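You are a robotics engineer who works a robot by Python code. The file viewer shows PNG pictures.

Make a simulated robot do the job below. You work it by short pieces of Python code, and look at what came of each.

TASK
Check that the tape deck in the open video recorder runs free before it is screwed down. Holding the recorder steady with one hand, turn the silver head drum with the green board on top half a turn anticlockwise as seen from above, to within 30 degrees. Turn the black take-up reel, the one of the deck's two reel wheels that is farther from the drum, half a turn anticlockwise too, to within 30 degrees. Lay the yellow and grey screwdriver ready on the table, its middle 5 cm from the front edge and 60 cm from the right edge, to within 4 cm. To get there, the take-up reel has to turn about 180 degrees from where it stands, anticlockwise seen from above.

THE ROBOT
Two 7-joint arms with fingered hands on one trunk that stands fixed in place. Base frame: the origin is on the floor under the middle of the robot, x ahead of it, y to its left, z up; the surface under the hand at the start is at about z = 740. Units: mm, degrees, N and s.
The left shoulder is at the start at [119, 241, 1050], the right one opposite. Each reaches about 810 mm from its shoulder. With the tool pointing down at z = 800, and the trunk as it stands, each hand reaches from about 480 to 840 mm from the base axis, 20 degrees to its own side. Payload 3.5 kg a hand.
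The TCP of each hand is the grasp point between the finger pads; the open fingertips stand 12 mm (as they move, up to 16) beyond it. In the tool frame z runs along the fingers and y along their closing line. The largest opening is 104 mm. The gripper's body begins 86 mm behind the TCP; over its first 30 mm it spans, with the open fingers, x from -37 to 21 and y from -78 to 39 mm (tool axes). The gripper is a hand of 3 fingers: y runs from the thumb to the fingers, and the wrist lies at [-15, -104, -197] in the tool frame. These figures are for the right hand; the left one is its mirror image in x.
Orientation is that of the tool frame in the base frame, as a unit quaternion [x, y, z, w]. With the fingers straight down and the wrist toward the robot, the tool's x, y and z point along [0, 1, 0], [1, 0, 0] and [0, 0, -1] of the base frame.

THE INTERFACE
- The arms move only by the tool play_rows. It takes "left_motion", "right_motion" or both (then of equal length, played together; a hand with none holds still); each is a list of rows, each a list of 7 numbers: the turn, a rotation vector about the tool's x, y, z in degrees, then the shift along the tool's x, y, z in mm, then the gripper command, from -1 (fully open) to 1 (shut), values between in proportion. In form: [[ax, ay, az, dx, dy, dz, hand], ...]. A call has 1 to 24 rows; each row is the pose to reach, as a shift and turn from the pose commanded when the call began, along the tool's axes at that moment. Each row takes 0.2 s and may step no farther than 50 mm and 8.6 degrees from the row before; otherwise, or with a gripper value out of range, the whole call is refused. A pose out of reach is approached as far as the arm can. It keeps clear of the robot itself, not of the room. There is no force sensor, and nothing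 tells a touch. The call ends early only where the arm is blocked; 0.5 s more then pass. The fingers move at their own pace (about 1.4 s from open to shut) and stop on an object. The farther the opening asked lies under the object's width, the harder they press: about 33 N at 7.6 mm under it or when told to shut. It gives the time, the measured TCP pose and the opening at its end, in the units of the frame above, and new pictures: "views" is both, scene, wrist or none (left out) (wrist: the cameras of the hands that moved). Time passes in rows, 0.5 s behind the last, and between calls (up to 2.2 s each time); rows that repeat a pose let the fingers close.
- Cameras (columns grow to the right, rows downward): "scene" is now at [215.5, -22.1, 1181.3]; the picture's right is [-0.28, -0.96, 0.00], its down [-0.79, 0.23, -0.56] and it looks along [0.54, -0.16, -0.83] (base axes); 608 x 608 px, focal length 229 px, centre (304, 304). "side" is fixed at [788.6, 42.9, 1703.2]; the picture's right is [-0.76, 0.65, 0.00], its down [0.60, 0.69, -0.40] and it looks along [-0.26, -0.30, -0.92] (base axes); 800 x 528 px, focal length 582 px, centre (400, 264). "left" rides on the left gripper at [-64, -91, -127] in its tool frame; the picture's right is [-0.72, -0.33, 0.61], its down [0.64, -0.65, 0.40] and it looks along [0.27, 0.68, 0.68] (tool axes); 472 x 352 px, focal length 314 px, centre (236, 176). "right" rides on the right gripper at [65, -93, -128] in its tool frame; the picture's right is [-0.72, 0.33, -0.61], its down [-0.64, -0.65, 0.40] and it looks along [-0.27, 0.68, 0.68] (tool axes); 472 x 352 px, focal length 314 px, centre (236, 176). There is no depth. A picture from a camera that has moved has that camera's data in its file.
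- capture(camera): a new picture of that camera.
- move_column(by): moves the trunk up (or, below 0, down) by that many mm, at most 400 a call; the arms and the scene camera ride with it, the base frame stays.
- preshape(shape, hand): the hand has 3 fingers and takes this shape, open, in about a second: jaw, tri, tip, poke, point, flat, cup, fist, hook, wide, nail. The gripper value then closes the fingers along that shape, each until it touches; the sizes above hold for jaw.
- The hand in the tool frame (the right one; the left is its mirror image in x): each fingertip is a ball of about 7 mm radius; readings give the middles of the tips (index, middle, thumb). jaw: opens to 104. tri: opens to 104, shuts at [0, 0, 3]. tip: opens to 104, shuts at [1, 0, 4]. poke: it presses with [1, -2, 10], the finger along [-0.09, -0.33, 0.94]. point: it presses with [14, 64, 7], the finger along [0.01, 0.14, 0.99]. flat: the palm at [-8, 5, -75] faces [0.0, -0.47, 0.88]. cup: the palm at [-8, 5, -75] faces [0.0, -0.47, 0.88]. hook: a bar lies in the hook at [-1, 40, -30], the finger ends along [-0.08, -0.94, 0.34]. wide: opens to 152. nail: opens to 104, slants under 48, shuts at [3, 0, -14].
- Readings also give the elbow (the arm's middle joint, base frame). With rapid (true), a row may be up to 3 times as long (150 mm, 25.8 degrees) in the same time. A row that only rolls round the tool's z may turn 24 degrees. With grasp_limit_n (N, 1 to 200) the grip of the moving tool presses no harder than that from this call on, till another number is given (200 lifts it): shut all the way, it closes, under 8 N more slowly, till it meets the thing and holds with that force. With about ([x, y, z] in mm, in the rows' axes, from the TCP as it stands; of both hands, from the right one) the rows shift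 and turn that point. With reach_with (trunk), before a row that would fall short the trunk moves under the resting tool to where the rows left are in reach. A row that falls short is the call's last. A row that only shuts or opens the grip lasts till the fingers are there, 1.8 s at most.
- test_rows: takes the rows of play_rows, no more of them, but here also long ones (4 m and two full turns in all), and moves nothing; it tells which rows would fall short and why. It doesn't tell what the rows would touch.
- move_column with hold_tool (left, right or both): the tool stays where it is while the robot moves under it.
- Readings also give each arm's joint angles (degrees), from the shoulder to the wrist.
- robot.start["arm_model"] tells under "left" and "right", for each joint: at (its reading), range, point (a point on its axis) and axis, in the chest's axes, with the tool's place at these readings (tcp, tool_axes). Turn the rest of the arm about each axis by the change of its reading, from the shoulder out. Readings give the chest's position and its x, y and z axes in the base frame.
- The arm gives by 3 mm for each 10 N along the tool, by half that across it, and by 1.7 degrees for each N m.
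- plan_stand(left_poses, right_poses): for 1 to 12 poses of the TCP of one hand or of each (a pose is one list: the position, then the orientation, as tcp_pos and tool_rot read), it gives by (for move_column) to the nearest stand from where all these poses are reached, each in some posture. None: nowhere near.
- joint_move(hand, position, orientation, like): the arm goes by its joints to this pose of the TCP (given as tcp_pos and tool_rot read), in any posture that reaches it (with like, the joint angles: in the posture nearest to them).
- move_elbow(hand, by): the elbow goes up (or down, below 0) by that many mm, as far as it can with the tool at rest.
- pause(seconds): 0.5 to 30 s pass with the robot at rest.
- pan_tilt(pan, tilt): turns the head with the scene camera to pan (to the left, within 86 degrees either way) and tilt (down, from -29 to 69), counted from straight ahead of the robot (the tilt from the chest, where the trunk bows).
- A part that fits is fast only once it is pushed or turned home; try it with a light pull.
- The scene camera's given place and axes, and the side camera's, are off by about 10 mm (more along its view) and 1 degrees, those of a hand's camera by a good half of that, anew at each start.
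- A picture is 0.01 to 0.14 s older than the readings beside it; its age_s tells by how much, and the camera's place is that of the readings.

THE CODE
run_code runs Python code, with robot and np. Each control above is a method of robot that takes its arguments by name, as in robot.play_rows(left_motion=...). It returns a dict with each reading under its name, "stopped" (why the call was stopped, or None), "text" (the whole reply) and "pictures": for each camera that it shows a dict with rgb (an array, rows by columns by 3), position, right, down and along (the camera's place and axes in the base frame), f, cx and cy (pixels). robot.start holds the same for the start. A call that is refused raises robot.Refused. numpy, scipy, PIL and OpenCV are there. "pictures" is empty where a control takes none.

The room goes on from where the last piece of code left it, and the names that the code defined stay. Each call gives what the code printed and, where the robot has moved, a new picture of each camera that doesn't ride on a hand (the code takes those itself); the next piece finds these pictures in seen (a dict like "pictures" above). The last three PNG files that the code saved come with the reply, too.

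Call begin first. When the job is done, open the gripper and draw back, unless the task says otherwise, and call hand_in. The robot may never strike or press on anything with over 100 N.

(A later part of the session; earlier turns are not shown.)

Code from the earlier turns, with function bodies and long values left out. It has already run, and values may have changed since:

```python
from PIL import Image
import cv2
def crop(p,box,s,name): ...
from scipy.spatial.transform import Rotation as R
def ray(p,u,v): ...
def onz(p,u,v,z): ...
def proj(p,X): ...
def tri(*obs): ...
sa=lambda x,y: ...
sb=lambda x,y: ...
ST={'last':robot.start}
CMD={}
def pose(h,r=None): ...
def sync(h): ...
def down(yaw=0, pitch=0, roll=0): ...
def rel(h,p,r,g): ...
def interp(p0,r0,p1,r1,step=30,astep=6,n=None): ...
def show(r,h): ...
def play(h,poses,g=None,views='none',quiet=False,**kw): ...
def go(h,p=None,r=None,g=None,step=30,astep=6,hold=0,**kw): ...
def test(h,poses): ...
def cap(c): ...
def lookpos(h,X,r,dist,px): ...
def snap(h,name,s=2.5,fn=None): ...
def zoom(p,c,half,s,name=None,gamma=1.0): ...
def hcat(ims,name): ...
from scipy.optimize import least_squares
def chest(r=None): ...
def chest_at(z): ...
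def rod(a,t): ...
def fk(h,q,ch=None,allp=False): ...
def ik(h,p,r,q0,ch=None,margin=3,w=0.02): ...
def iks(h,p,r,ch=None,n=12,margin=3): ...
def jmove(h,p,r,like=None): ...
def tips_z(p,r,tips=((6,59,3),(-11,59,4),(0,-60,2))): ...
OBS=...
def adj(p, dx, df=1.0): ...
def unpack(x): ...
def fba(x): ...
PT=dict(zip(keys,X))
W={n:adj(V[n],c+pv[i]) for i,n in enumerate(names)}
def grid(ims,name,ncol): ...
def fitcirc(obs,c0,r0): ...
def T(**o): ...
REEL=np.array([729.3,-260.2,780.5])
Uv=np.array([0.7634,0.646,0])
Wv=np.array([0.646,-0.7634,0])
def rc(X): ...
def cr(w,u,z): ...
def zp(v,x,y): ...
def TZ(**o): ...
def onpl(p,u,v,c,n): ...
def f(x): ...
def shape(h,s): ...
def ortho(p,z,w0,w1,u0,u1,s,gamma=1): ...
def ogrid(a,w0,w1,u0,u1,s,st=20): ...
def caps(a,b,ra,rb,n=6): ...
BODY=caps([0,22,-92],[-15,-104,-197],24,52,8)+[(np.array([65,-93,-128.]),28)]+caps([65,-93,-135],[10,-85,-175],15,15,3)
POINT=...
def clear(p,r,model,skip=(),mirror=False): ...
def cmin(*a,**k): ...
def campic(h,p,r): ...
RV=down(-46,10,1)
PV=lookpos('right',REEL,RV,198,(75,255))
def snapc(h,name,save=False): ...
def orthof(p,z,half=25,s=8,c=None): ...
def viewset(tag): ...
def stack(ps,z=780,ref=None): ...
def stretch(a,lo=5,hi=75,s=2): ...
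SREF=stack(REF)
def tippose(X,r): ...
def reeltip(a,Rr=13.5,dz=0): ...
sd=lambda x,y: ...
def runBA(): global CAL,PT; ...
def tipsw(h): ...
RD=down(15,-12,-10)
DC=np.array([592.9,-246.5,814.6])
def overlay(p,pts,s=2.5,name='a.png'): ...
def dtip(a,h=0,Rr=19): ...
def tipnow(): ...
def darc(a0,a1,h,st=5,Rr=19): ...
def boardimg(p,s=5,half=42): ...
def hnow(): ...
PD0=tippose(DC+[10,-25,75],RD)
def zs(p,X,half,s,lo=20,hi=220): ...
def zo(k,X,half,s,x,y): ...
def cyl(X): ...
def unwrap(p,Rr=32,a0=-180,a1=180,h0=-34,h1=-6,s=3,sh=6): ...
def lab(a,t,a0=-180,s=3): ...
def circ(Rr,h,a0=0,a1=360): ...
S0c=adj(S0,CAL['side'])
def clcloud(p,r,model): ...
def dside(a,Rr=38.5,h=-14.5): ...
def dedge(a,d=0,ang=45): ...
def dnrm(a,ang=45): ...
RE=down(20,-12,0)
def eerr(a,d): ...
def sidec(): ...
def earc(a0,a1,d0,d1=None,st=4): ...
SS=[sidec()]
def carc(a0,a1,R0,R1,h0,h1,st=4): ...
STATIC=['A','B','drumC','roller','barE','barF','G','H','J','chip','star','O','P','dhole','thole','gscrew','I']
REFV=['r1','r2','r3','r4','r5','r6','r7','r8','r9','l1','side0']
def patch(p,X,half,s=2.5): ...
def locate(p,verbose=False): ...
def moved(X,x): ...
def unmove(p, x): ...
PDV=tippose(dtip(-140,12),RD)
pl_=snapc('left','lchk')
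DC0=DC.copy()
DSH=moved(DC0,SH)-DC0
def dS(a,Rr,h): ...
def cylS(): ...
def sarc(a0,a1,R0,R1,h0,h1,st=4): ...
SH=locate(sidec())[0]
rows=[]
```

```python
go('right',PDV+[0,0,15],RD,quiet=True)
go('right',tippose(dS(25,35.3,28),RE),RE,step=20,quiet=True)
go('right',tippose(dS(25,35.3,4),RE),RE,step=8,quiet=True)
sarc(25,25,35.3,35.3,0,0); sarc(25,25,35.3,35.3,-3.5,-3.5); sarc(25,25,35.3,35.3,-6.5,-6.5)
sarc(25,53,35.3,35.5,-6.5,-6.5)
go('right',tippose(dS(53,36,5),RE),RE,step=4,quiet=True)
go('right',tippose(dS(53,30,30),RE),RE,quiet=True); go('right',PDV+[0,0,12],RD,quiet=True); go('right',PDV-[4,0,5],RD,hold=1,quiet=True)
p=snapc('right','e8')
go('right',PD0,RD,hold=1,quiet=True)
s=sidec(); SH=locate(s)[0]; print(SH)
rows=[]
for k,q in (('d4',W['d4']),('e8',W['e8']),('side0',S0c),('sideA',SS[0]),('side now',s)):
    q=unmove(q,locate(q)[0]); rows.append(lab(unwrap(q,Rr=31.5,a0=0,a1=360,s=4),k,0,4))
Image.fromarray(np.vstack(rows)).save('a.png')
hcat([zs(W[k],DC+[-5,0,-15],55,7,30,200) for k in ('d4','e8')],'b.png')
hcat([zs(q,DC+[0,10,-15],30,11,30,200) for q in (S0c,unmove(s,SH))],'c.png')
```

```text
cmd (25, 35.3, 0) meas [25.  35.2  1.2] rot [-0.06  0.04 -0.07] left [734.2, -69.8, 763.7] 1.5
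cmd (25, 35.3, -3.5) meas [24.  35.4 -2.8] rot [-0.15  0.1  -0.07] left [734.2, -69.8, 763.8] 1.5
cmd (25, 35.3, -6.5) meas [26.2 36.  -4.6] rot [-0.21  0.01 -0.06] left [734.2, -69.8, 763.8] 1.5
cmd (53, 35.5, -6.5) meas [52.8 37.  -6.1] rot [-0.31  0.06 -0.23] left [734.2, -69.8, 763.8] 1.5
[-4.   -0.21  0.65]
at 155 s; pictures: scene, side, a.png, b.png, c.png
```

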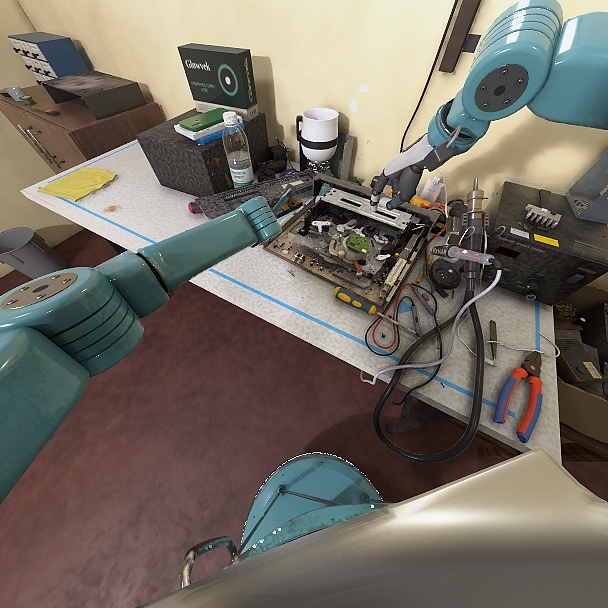

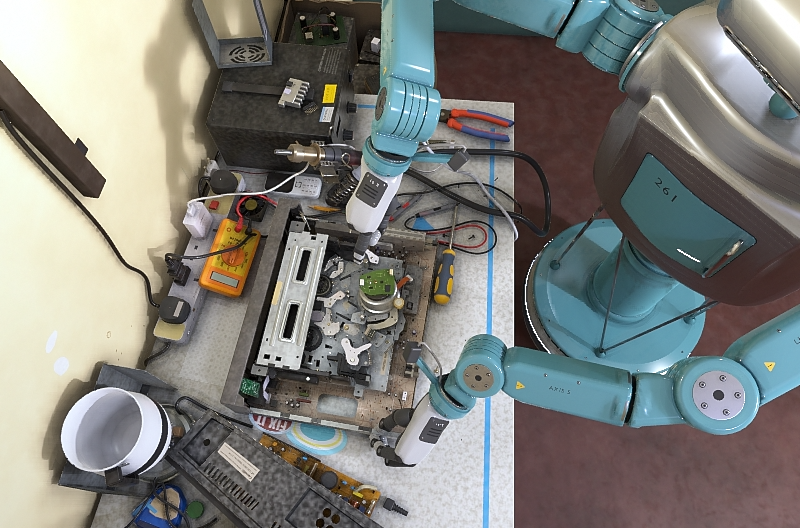

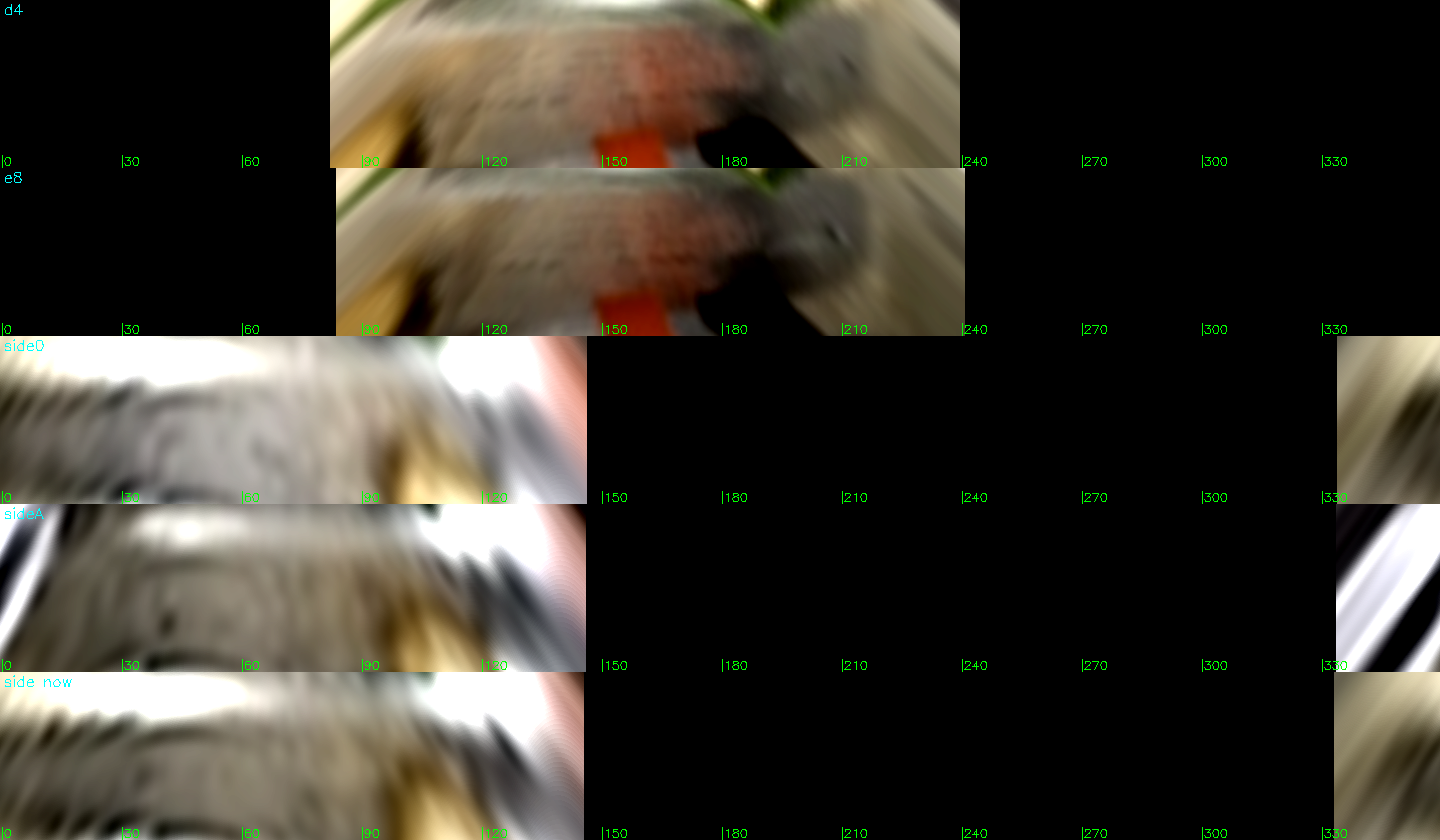

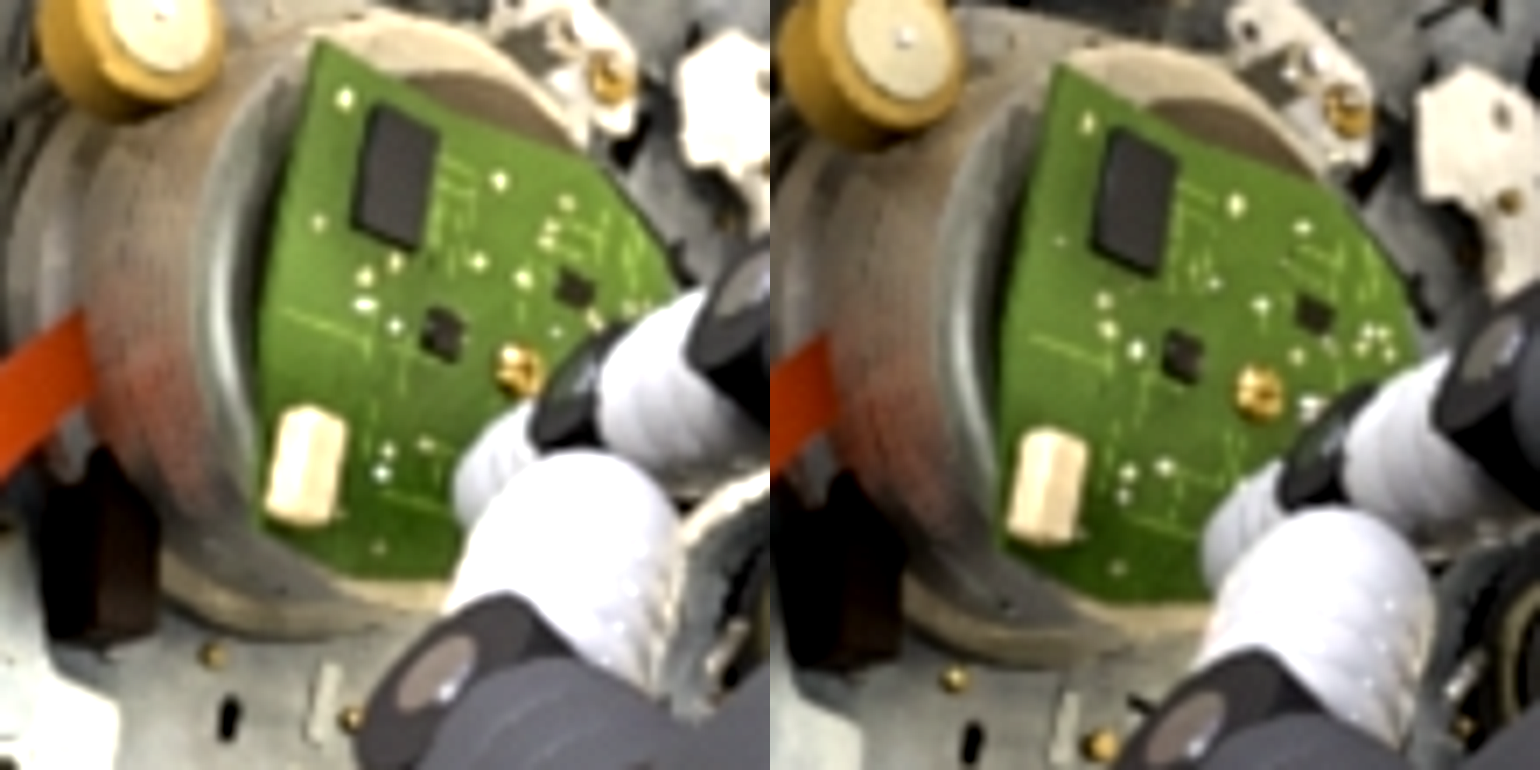

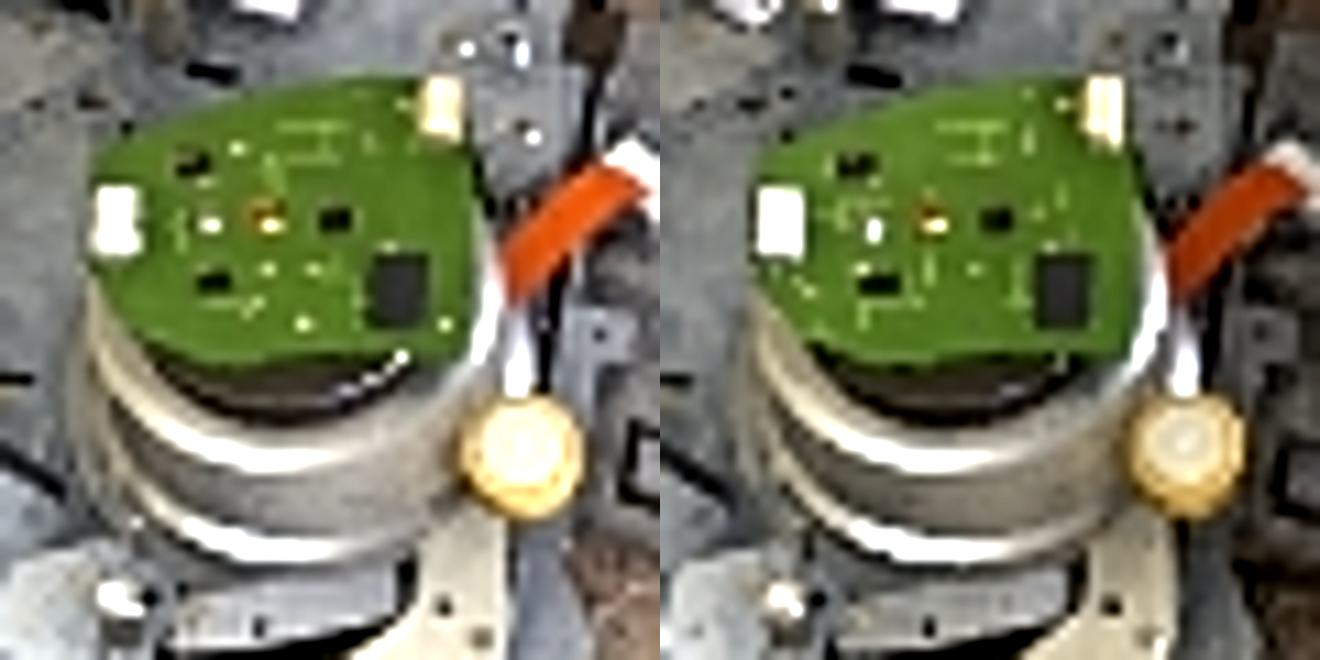

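```python
REEL0=np.array([729.1,-260.1,780.2]); Wv0,Uv0=Wv.copy(),Uv.copy(); PV0=PV.copy(); RV0=RV
def setshift(SH):
    global REEL,Wv,Uv,PV,RV
    Rz=R.from_euler('z',SH[2],degrees=True); REEL=moved(REEL0,SH); Wv=Rz.apply(Wv0); Uv=Rz.apply(Uv0); PV=moved(PV0,SH); RV=Rz*RV0
setshift(SH); print(REEL,PV)
print('view clearance',cmin(PV,RV,BODY+POINT))
RR=down(38,-24,-34)
for a in (120,135,150,180,210,225,240):
    o=clear(tippose(reeltip(a),RR),RR,BODY+POINT[1:]); print(a,sorted([(round(v,1),k) for k,v in o.items()])[:4])
q=np.array(ST['last']['right_joint angles'])
for p,r in ((PV+[0,0,60],RV),(PV,RV),(tippose(reeltip(180)+[-20,20,60],RR),RR),(tippose(reeltip(180),RR),RR)):
    q,e=ik('right',p,r,q); pts=fk('right',q,allp=True)[2]; print(q.round(),round(e),pts[3],pts[5])
print(test('right',[(PV+[-30,30,60],RV),(PV,RV),(PV+[-30,30,60],RV),(tippose(reeltip(180)+[-20,20,80],RR),RR),(tippose(reeltip(180),RR),RR)]))
```

```text
[ 725.43 -259.53  780.2 ] [ 701.91 -314.43  844.83]
view clearance (14.7, 'panel')
120 [(7.6, 'bar'), (11.8, 'deck'), (20.7, 'lever'), (20.9, 'pink')]
135 [(10.0, 'bar'), (11.8, 'deck'), (18.4, 'pink'), (18.5, 'lever')]
150 [(11.8, 'deck'), (11.9, 'bar'), (15.6, 'pink'), (17.2, 'lever')]
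180 [(10.0, 'pink'), (11.8, 'deck'), (13.5, 'bar'), (13.7, 'drum')]
210 [(5.8, 'pink'), (11.8, 'deck'), (11.9, 'bar'), (13.8, 'drum')]
225 [(5.2, 'pink'), (10.0, 'bar'), (11.8, 'deck'), (13.0, 'purple')]
240 [(6.0, 'pink'), (7.6, 'bar'), (10.9, 'purple'), (11.8, 'deck')]
[ 120.   37. -106.   82.   55.  -84.   94.] 0 [ 370.83 -399.11 1105.96] [ 592.49 -229.97 1080.72]
[ 114.   37. -109.   82.   50.  -80.  100.] 0 [ 375.93 -397.57 1078.92] [ 592.5  -229.96 1020.72]
[ 121.   36. -108.   86.   72.  -72.   -1.] 0 [ 372.01 -395.37 1111.22] [ 580.36 -211.02 1079.86]
[ 114.   35. -110.   79.   68.  -64.   -3.] 0 [ 379.26 -391.76 1080.33] [ 600.38 -231.03 1019.87]
every row is in reach
right fingertips at the last pose, as now bent (base frame): [[716.0, -252.0, 788.0], [678.0, -265.0, 871.0], [688.0, -250.0, 819.0]]
at 155 s; pictures: scene, side
```

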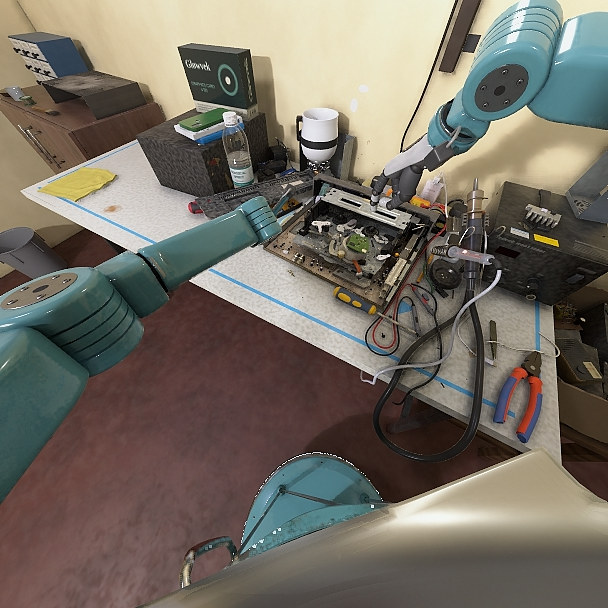

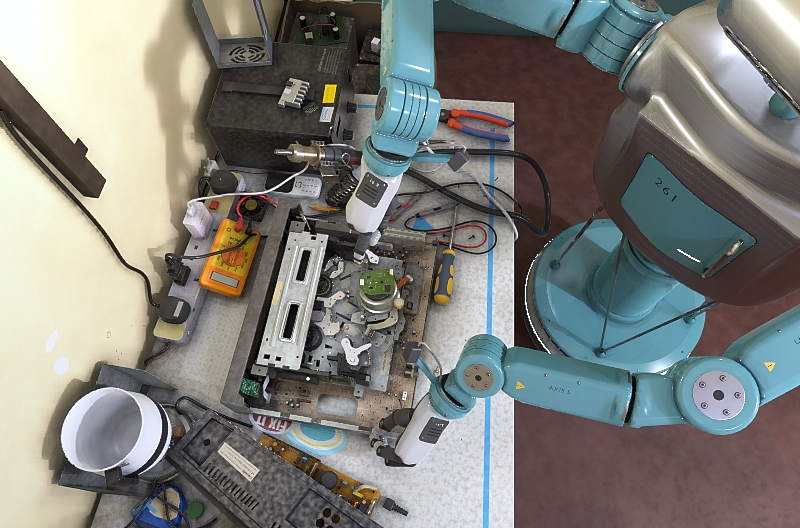

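```python
def handdist(p,r):
    pl,rl=pose('left'); C=np.array([c for c,_ in BODY]); rad=np.array([a for _,a in BODY])
    L=pl+rl.apply(C*[-1,1,1]); Rr=p+r.apply(C)
    return np.min(np.linalg.norm(L[:,None]-Rr[None],axis=2)-rad[:,None]-rad[None])
PVU=lambda:PV+[-30,10,60]
PRU=lambda:tippose(reeltip(180)-Wv*35+[0,0,75],RR)
print([round(handdist(p,r)) for p,r in interp(PVU(),RV,PRU(),RR,n=6)],handdist(PV,RV),handdist(tippose(reeltip(130),RR),RR))
print([cmin(p,r,BODY+POINT) for p,r in interp(PVU(),RV,PRU(),RR,n=6)])
go('right',PVU(),RV)
go('right',PV,RV,step=15,hold=1)
REF2=viewset('ref2'); SREF2=stack(REF2)
hcat([stretch(SREF),stretch(SREF2)],'a.png')
print([proj(p,REEL+[0,0,7.7]) for p in REF2[:1]], ST['last']['right_elbow'])
zoom(REF2[0],REEL,55,6,'b.png',gamma=0.45)
```

```text
[68, 70, 79, 91, 72, 52] 43.34732053404737 60.488389920725254
[(69.6, 'panel'), (65.2, 'panel'), (65.2, 'panel'), (58.7, 'bar'), (53.4, 'bar'), (50.6, 'lever')]
right t 157.2 pos [ 671.8 -306.6  903.6] err [-0.11 -2.17 -1.23] aerr 0.4 open 96.3 J [121.0, 40.1, -105.9, 91.8, 54.5, -88.5, 98.6] stop None
right t 158.5 pos [ 703.1 -316.6  844.4] err [ 1.19 -2.17 -0.43] aerr 0.4 open 96.3 J [113.1, 36.7, -106.7, 81.7, 49.9, -80.6, 98.0] stop None
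ecc fail
[array([ 82.4 , 251.77])] [375.4, -400.4, 1075.8]
at 163 s; pictures: scene, side, a.png, b.png
```

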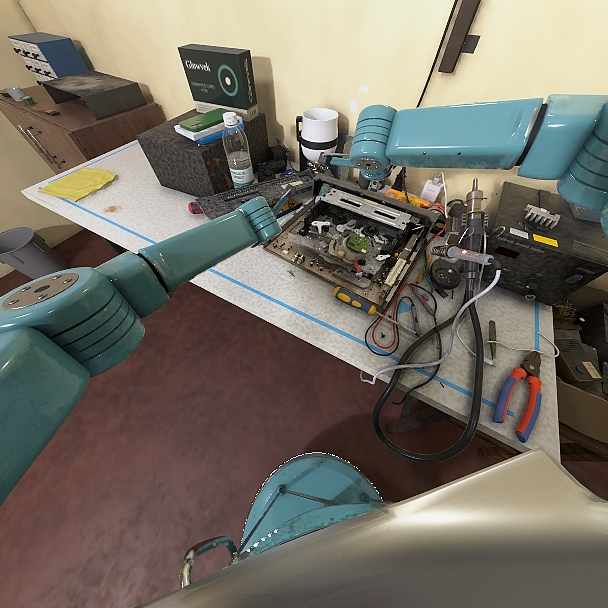

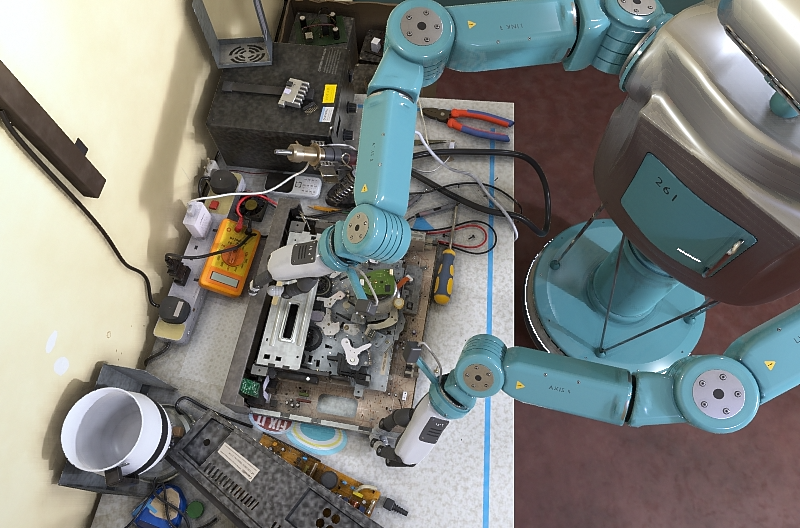

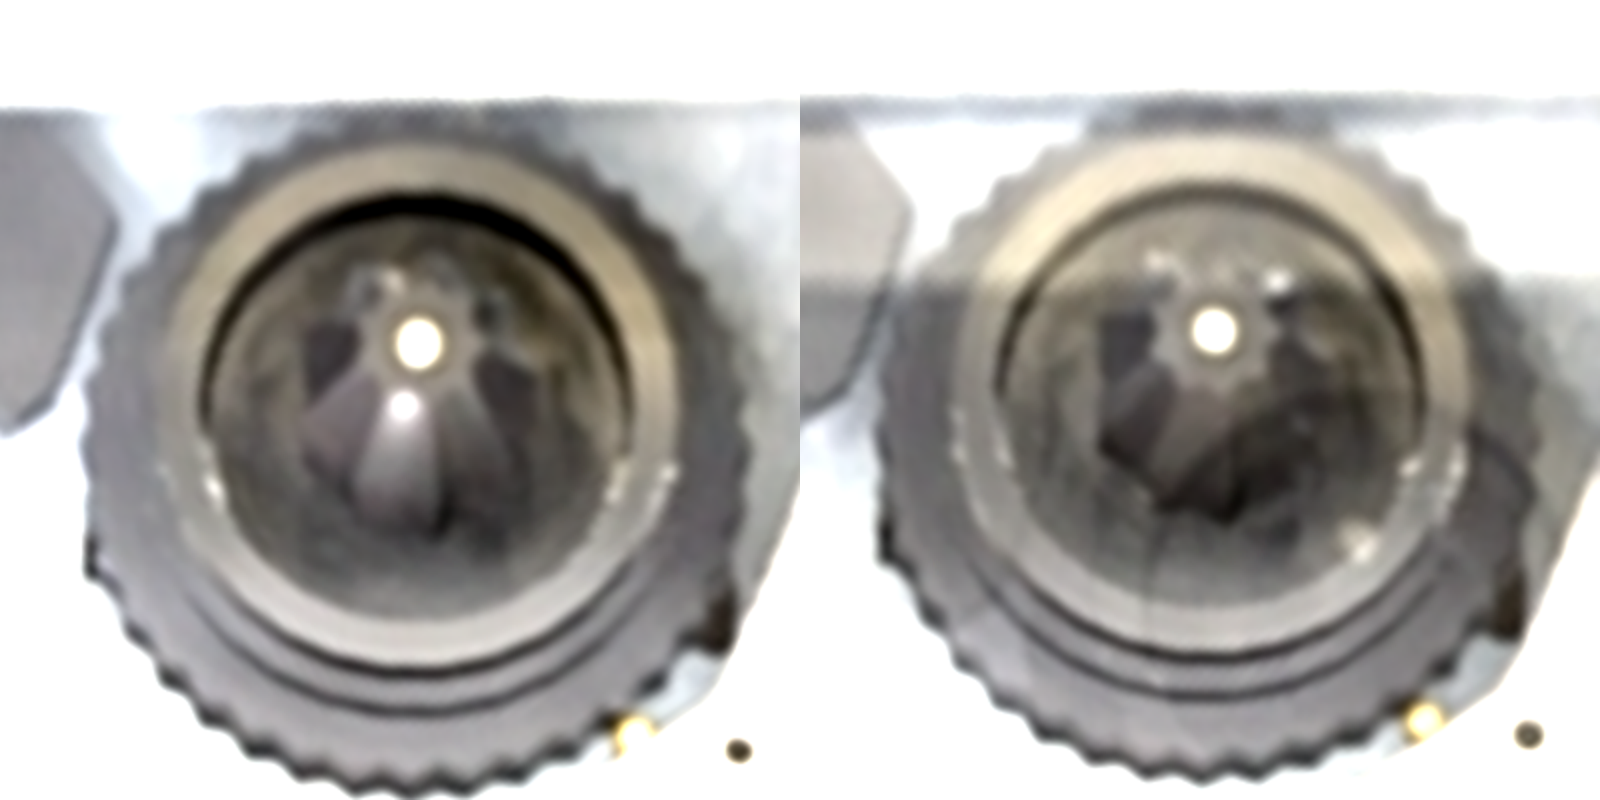

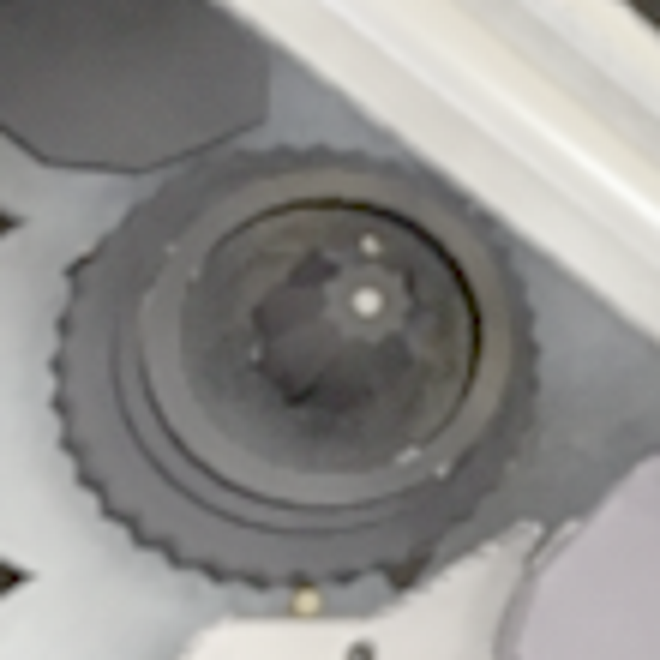

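```python
def pinfix(p):
    uv=proj(p,REEL+[0,0,7.7]); g=p['rgb'].astype(float).mean(2); x0,y0=int(uv[0]),int(uv[1]); r_=6
    sub=cv2.GaussianBlur(g,(0,0),1.0)[y0-r_:y0+r_+1,x0-r_:x0+r_+1]; j,i=np.unravel_index(np.argmax(sub),sub.shape)
    y1,x1=y0-r_+j,x0-r_+i; w=np.clip(g[y1-3:y1+4,x1-3:x1+4]-70,0,None); yy,xx=np.mgrid[y1-3:y1+4,x1-3:x1+4]
    m=np.array([(w*xx).sum()/w.sum()+0.5,(w*yy).sum()/w.sum()+0.5])
    X=onz(p,m[0],m[1],REEL[2]+7.7); q=dict(p); d=X-(REEL+[0,0,7.7]); q['position']=p['position']-d
    return q,d
def stack2(ps,z=779.0): 
    qs=[pinfix(p) for p in ps]; return np.median([orthof(q,z) for q,_ in qs],0)*0.5+np.mean([orthof(q,z) for q,_ in qs],0)*0.5,np.mean([d for _,d in qs],0)
SR0,d=stack2(REF2); print('pin offset',d,[pinfix(p)[1] for p in REF2])
go('right',PVU(),RV,quiet=True)
go('right',PRU(),RR,quiet=True)
def rtip(a,Rr=13.5,z=787.3): return cr(Rr*np.cos(np.radians(a)),Rr*np.sin(np.radians(a)),z)
def rnow():
    w,u,z=rc(tipnow()); return np.round([np.degrees(np.arctan2(u,w))%360,np.hypot(w,u),z],1)
def rarc(a0,a1,z0,z1=None,Rr=13.5,st=5,hold=0):
    z1=z0 if z1 is None else z1; n=max(1,int(np.ceil(abs(a1-a0)/st)))
    ps=[(tippose(rtip(a0+(a1-a0)*t,Rr,z0+(z1-z0)*t),RR),RR) for t in np.linspace(0,1,n+1)[1:]]
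    r=play('right',ps+[ps[-1]]*hold,quiet=True)
    print('cmd',(a1,Rr,z1),'meas',rnow(),'rot',(RR.inv()*pose("right")[1]).as_rotvec(degrees=True),'tip',r['right_fingertips'][0],'left',r['left_tcp_pos'],r['left_opening'])
go('right',tippose(rtip(150,13.5,812)-Wv*14,RR),RR,step=15,quiet=True)
go('right',tippose(rtip(150,13.5,797),RR),RR,step=6,hold=1); print(rnow(),ST['last']['right_elbow'])
p=snapc('right','t0'); overlay(p,[REEL+[0,0,7.7],tipnow()]+[rtip(a,15.5,780.2) for a in range(0,360,30)])
s=sidec(); sc=cap('scene'); hcat([zoom(s,REEL,45,8,gamma=0.7)[0],zoom(sc,(342,222),30,12,gamma=0.7)[0]],'b.png')
```

```text
pin offset [-0.03 -0.22  0.  ] [array([-0.38, -0.34,  0.  ]), array([-0.9 , -0.56,  0.  ]), array([ 0.32, -1.03,  0.  ]), array([0.83, 0.11, 0.  ]), array([0.17, 0.37, 0.  ]), array([-0.21,  0.11,  0.  ])]
right t 170.2 pos [ 687.3 -290.1  830.7] err [ 0.38 -0.68  0.9 ] aerr 0.2 open 96.3 J [115.6, 33.4, -111.4, 77.2, 70.6, -63.2, -4.0] stop None
[149.3  12.8 797.8] [381.6, -383.1, 1088.8]
at 170 s; pictures: scene, side, a.png, b.png
```

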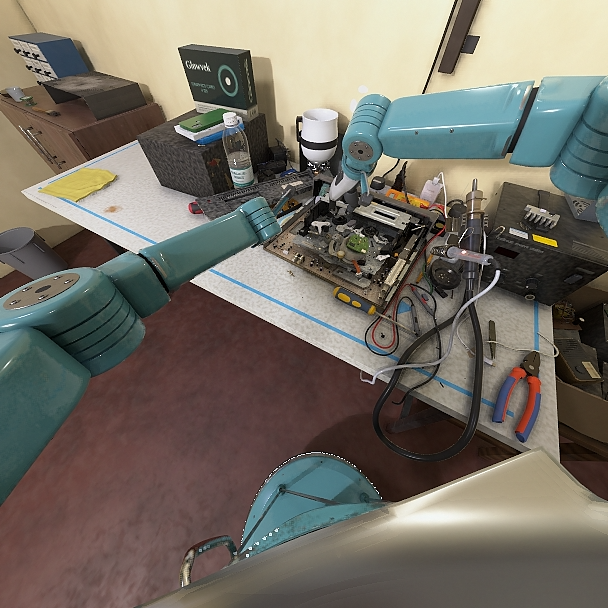

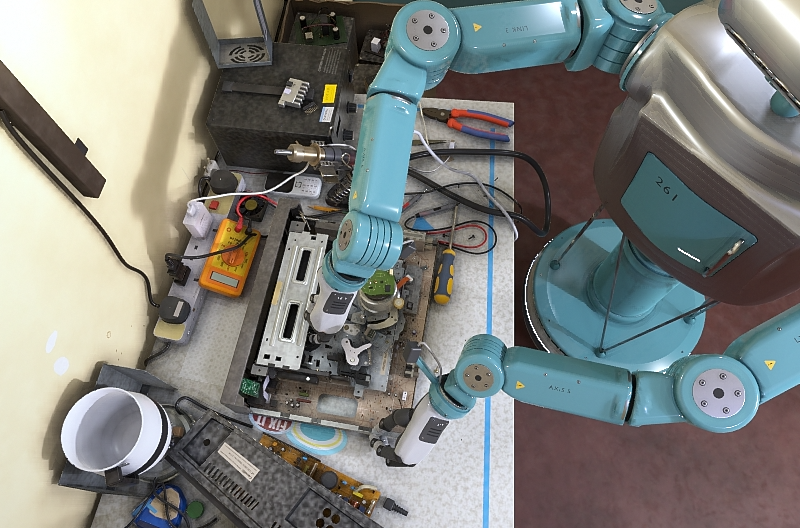

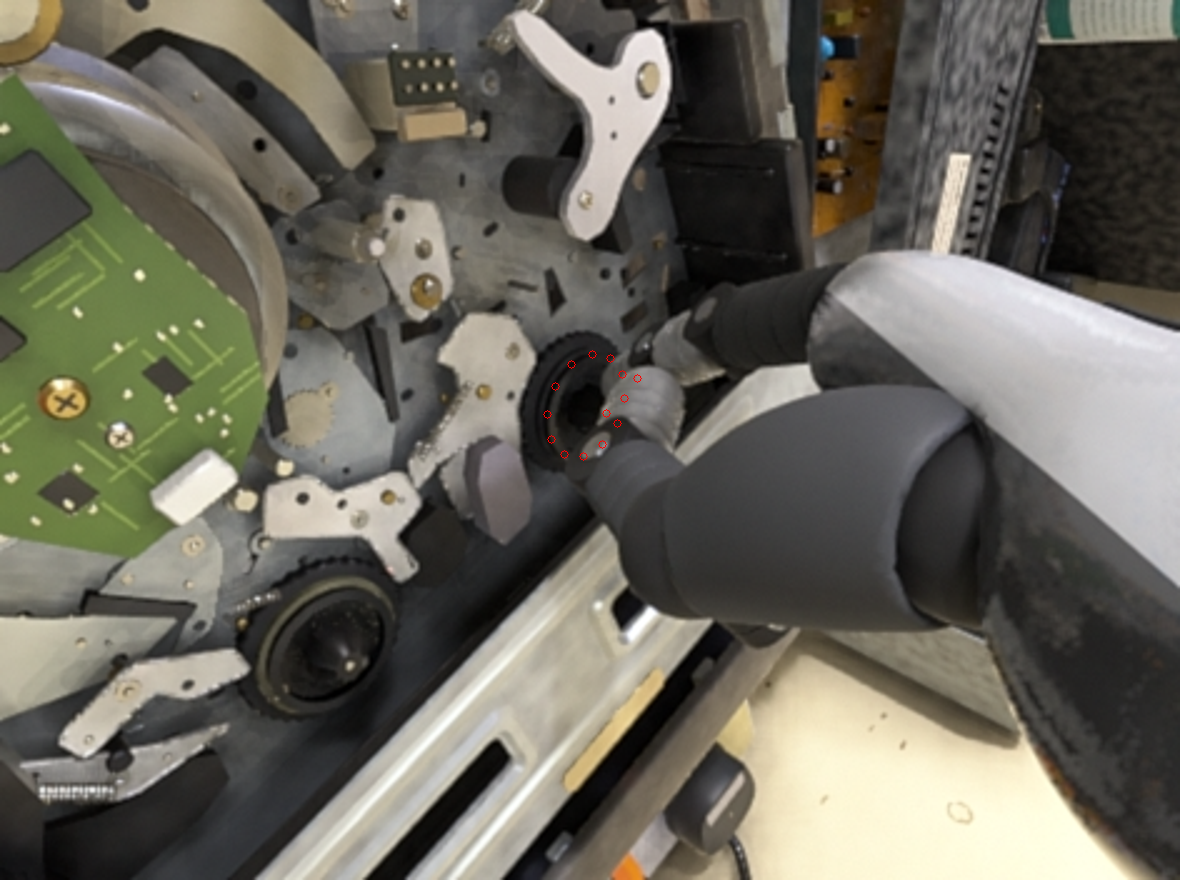

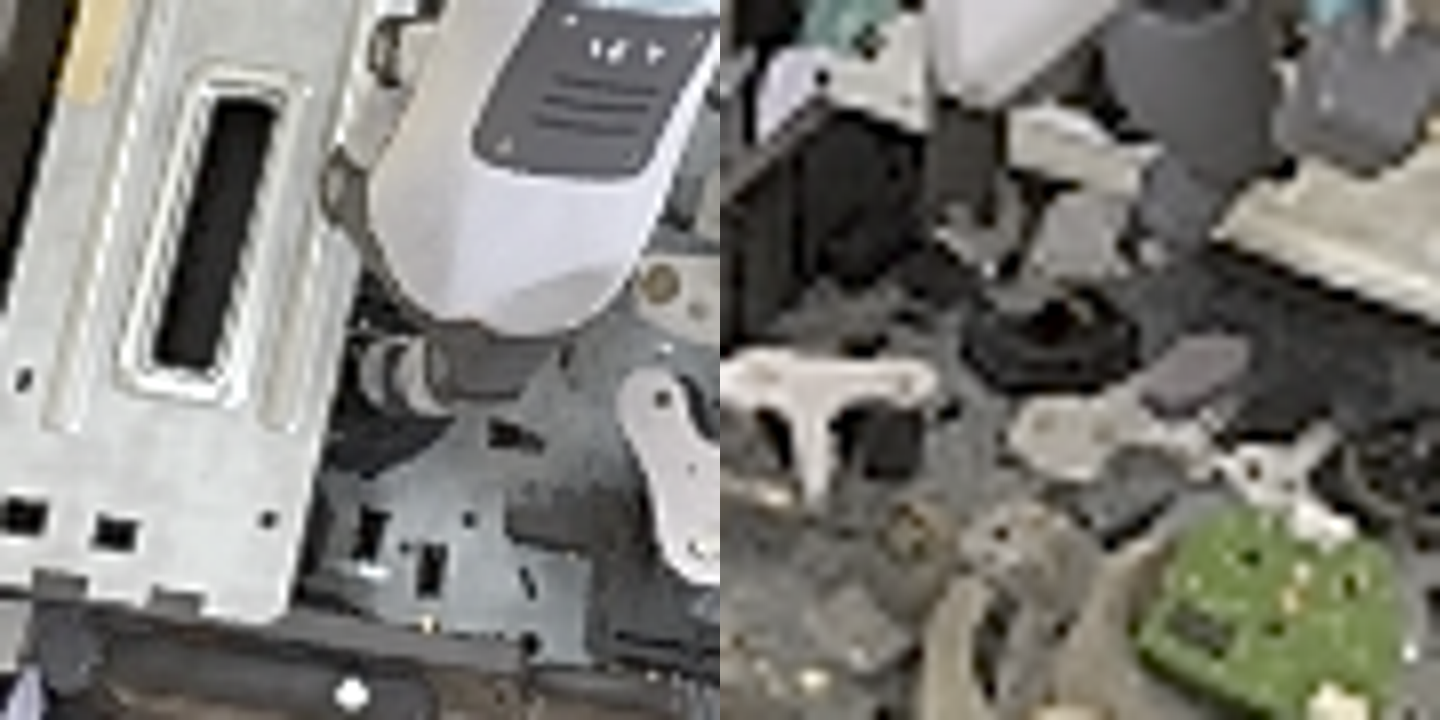

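```python
rarc(150,140,797,794,Rr=14,hold=1); snapc('right','t1')
for z in (791,789,787.5,786,784.5,783):
    rarc(140,140,z,Rr=14,hold=1); snapc('right',f'tz{z}')
    if rnow()[2]-z>3: break
ks=[k for k in W if k.startswith('tz')]
hcat([zoom(W[k],REEL,40,7,gamma=0.5)[0] for k in ('t1',ks[-1])],'a.png')
```

```text
cmd (140, 14, 794) meas [133.6  13.4 793.7] rot [ 0.11 -0.04  0.06] tip [12.5, 61.7, 0.0] left [734.5, -70.0, 764.0] 0.6
cmd (140, 14, 791) meas [143.7  12.9 790.4] rot [-0.11 -0.26 -0.05] tip [12.5, 61.7, 0.0] left [734.4, -70.0, 764.0] 0.6
cmd (140, 14, 789) meas [135.2  13.8 789.1] rot [-0.05 -0.13  0.01] tip [12.5, 61.7, 0.0] left [734.4, -70.0, 764.0] 0.6
cmd (140, 14, 787.5) meas [138.   12.9 788.3] rot [-0.24 -0.2  -0.07] tip [13.8, 63.5, -0.3] left [734.4, -70.0, 764.0] 0.6
cmd (140, 14, 786) meas [135.   13.1 786.9] rot [-0.24 -0.2  -0.07] tip [13.8, 63.5, -0.3] left [734.3, -69.8, 763.7] 1.4
cmd (140, 14, 784.5) meas [136.3  14.3 785.5] rot [-0.26  0.01  0.11] tip [13.9, 62.2, 0.3] left [734.2, -69.8, 763.8] 1.4
cmd (140, 14, 783) meas [135.7  14.9 785.6] rot [-0.54 -0.11  0.22] tip [12.4, 62.5, 0.4] left [734.2, -69.8, 763.8] 1.4
at 175 s; pictures: scene, side, a.png
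```

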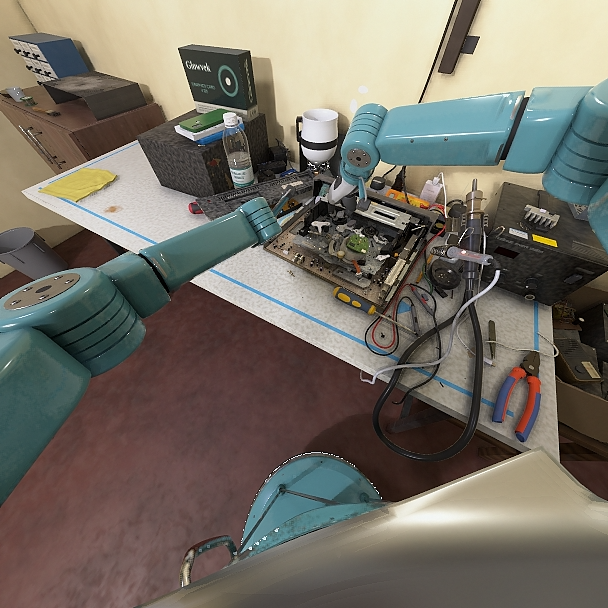

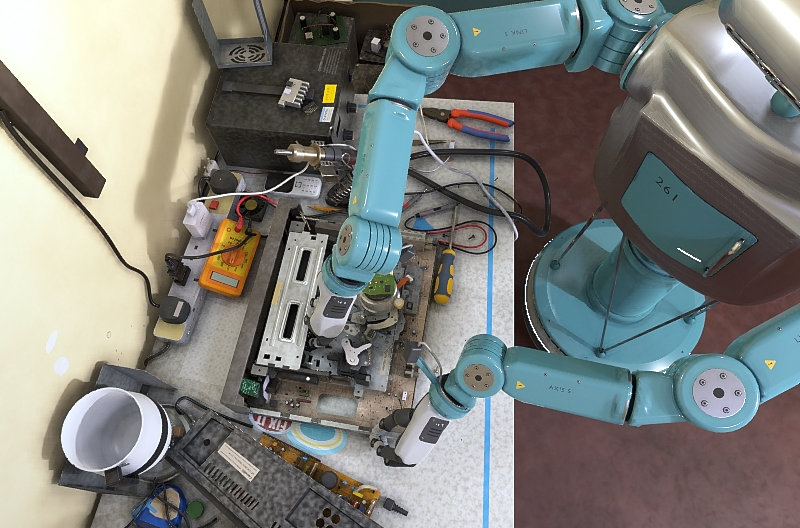

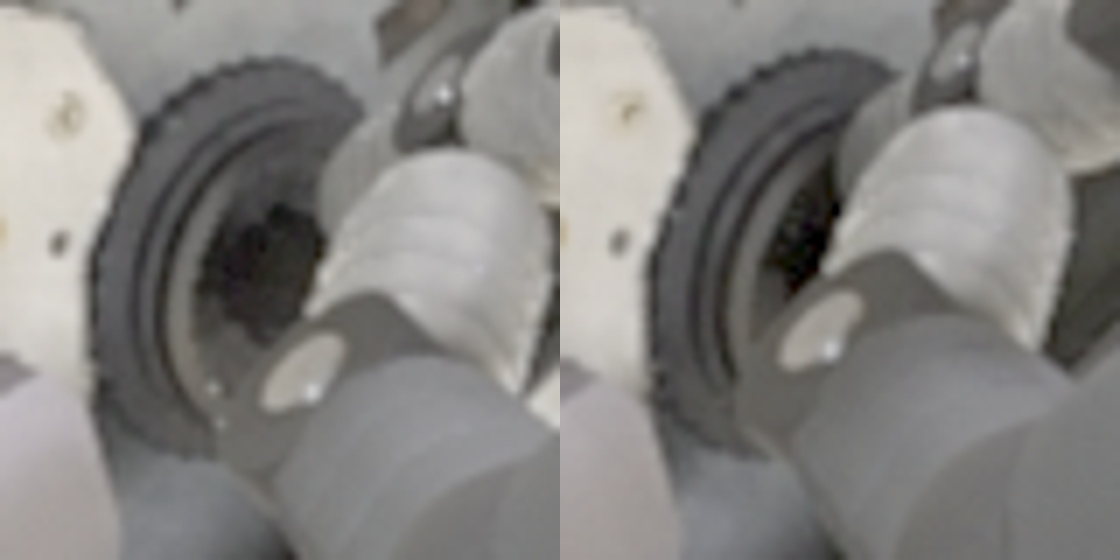

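```python
rarc(140,140,782.3,Rr=14,hold=1); a_s=rnow()
rarc(140,160,782.3,Rr=14); snapc('right','s1a')
rarc(160,180,782.3,Rr=14); snapc('right','s1b')
rarc(180,198,782.3,Rr=14); snapc('right','s1c'); a_e=rnow()
def liftview(a,tag):
    go('right',tippose(rtip(a,14,795),RR),RR,step=3,quiet=True)
    go('right',tippose(rtip(a,14,812)-Wv*14,RR),RR,step=8,quiet=True)
    go('right',PRU(),RR,step=20,quiet=True)
    go('right',PVU(),RV,quiet=True)
    go('right',PV,RV,step=15,hold=1,quiet=True)
    return viewset(tag)
V1=liftview(198,'v1'); SR1,d=stack2(V1); print(d,a_s,a_e)
hcat([stretch(SR0),stretch(SR1)],'a.png')
pl_=snapc('left','lchk'); zoom(pl_,(255,232),60,5,'b.png',gamma=0.7); print(ST['last']['left_fingertips'],ST['last']['left_opening'])
```

```text
cmd (140, 14, 782.3) meas [133.1  14.8 785.3] rot [-0.51 -0.16  0.49] tip [13.7, 62.7, 0.0] left [734.2, -69.8, 763.8] 1.4
cmd (160, 14, 782.3) meas [159.6  13.5 786.7] rot [-0.61 -0.12  0.51] tip [13.7, 63.3, -1.0] left [734.2, -69.7, 763.7] 1.5
cmd (180, 14, 782.3) meas [178.8  13.1 787.4] rot [-0.61 -0.12  0.51] tip [13.5, 63.7, 0.6] left [734.2, -69.7, 763.7] 1.5
cmd (198, 14, 782.3) meas [187.   14.3 787.1] rot [-0.6  -0.    0.44] tip [13.7, 62.2, 0.2] left [734.1, -69.6, 763.7] 1.4
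[ 0.24 -0.27  0.  ] [133.1  14.8 785.3] [187.   14.3 787.1]
[[-6.1, 6.0, 2.8], [11.2, 8.4, 4.0], [-0.7, -4.1, 1.8]] 1.9
at 192 s; pictures: scene, side, a.png, b.png
```

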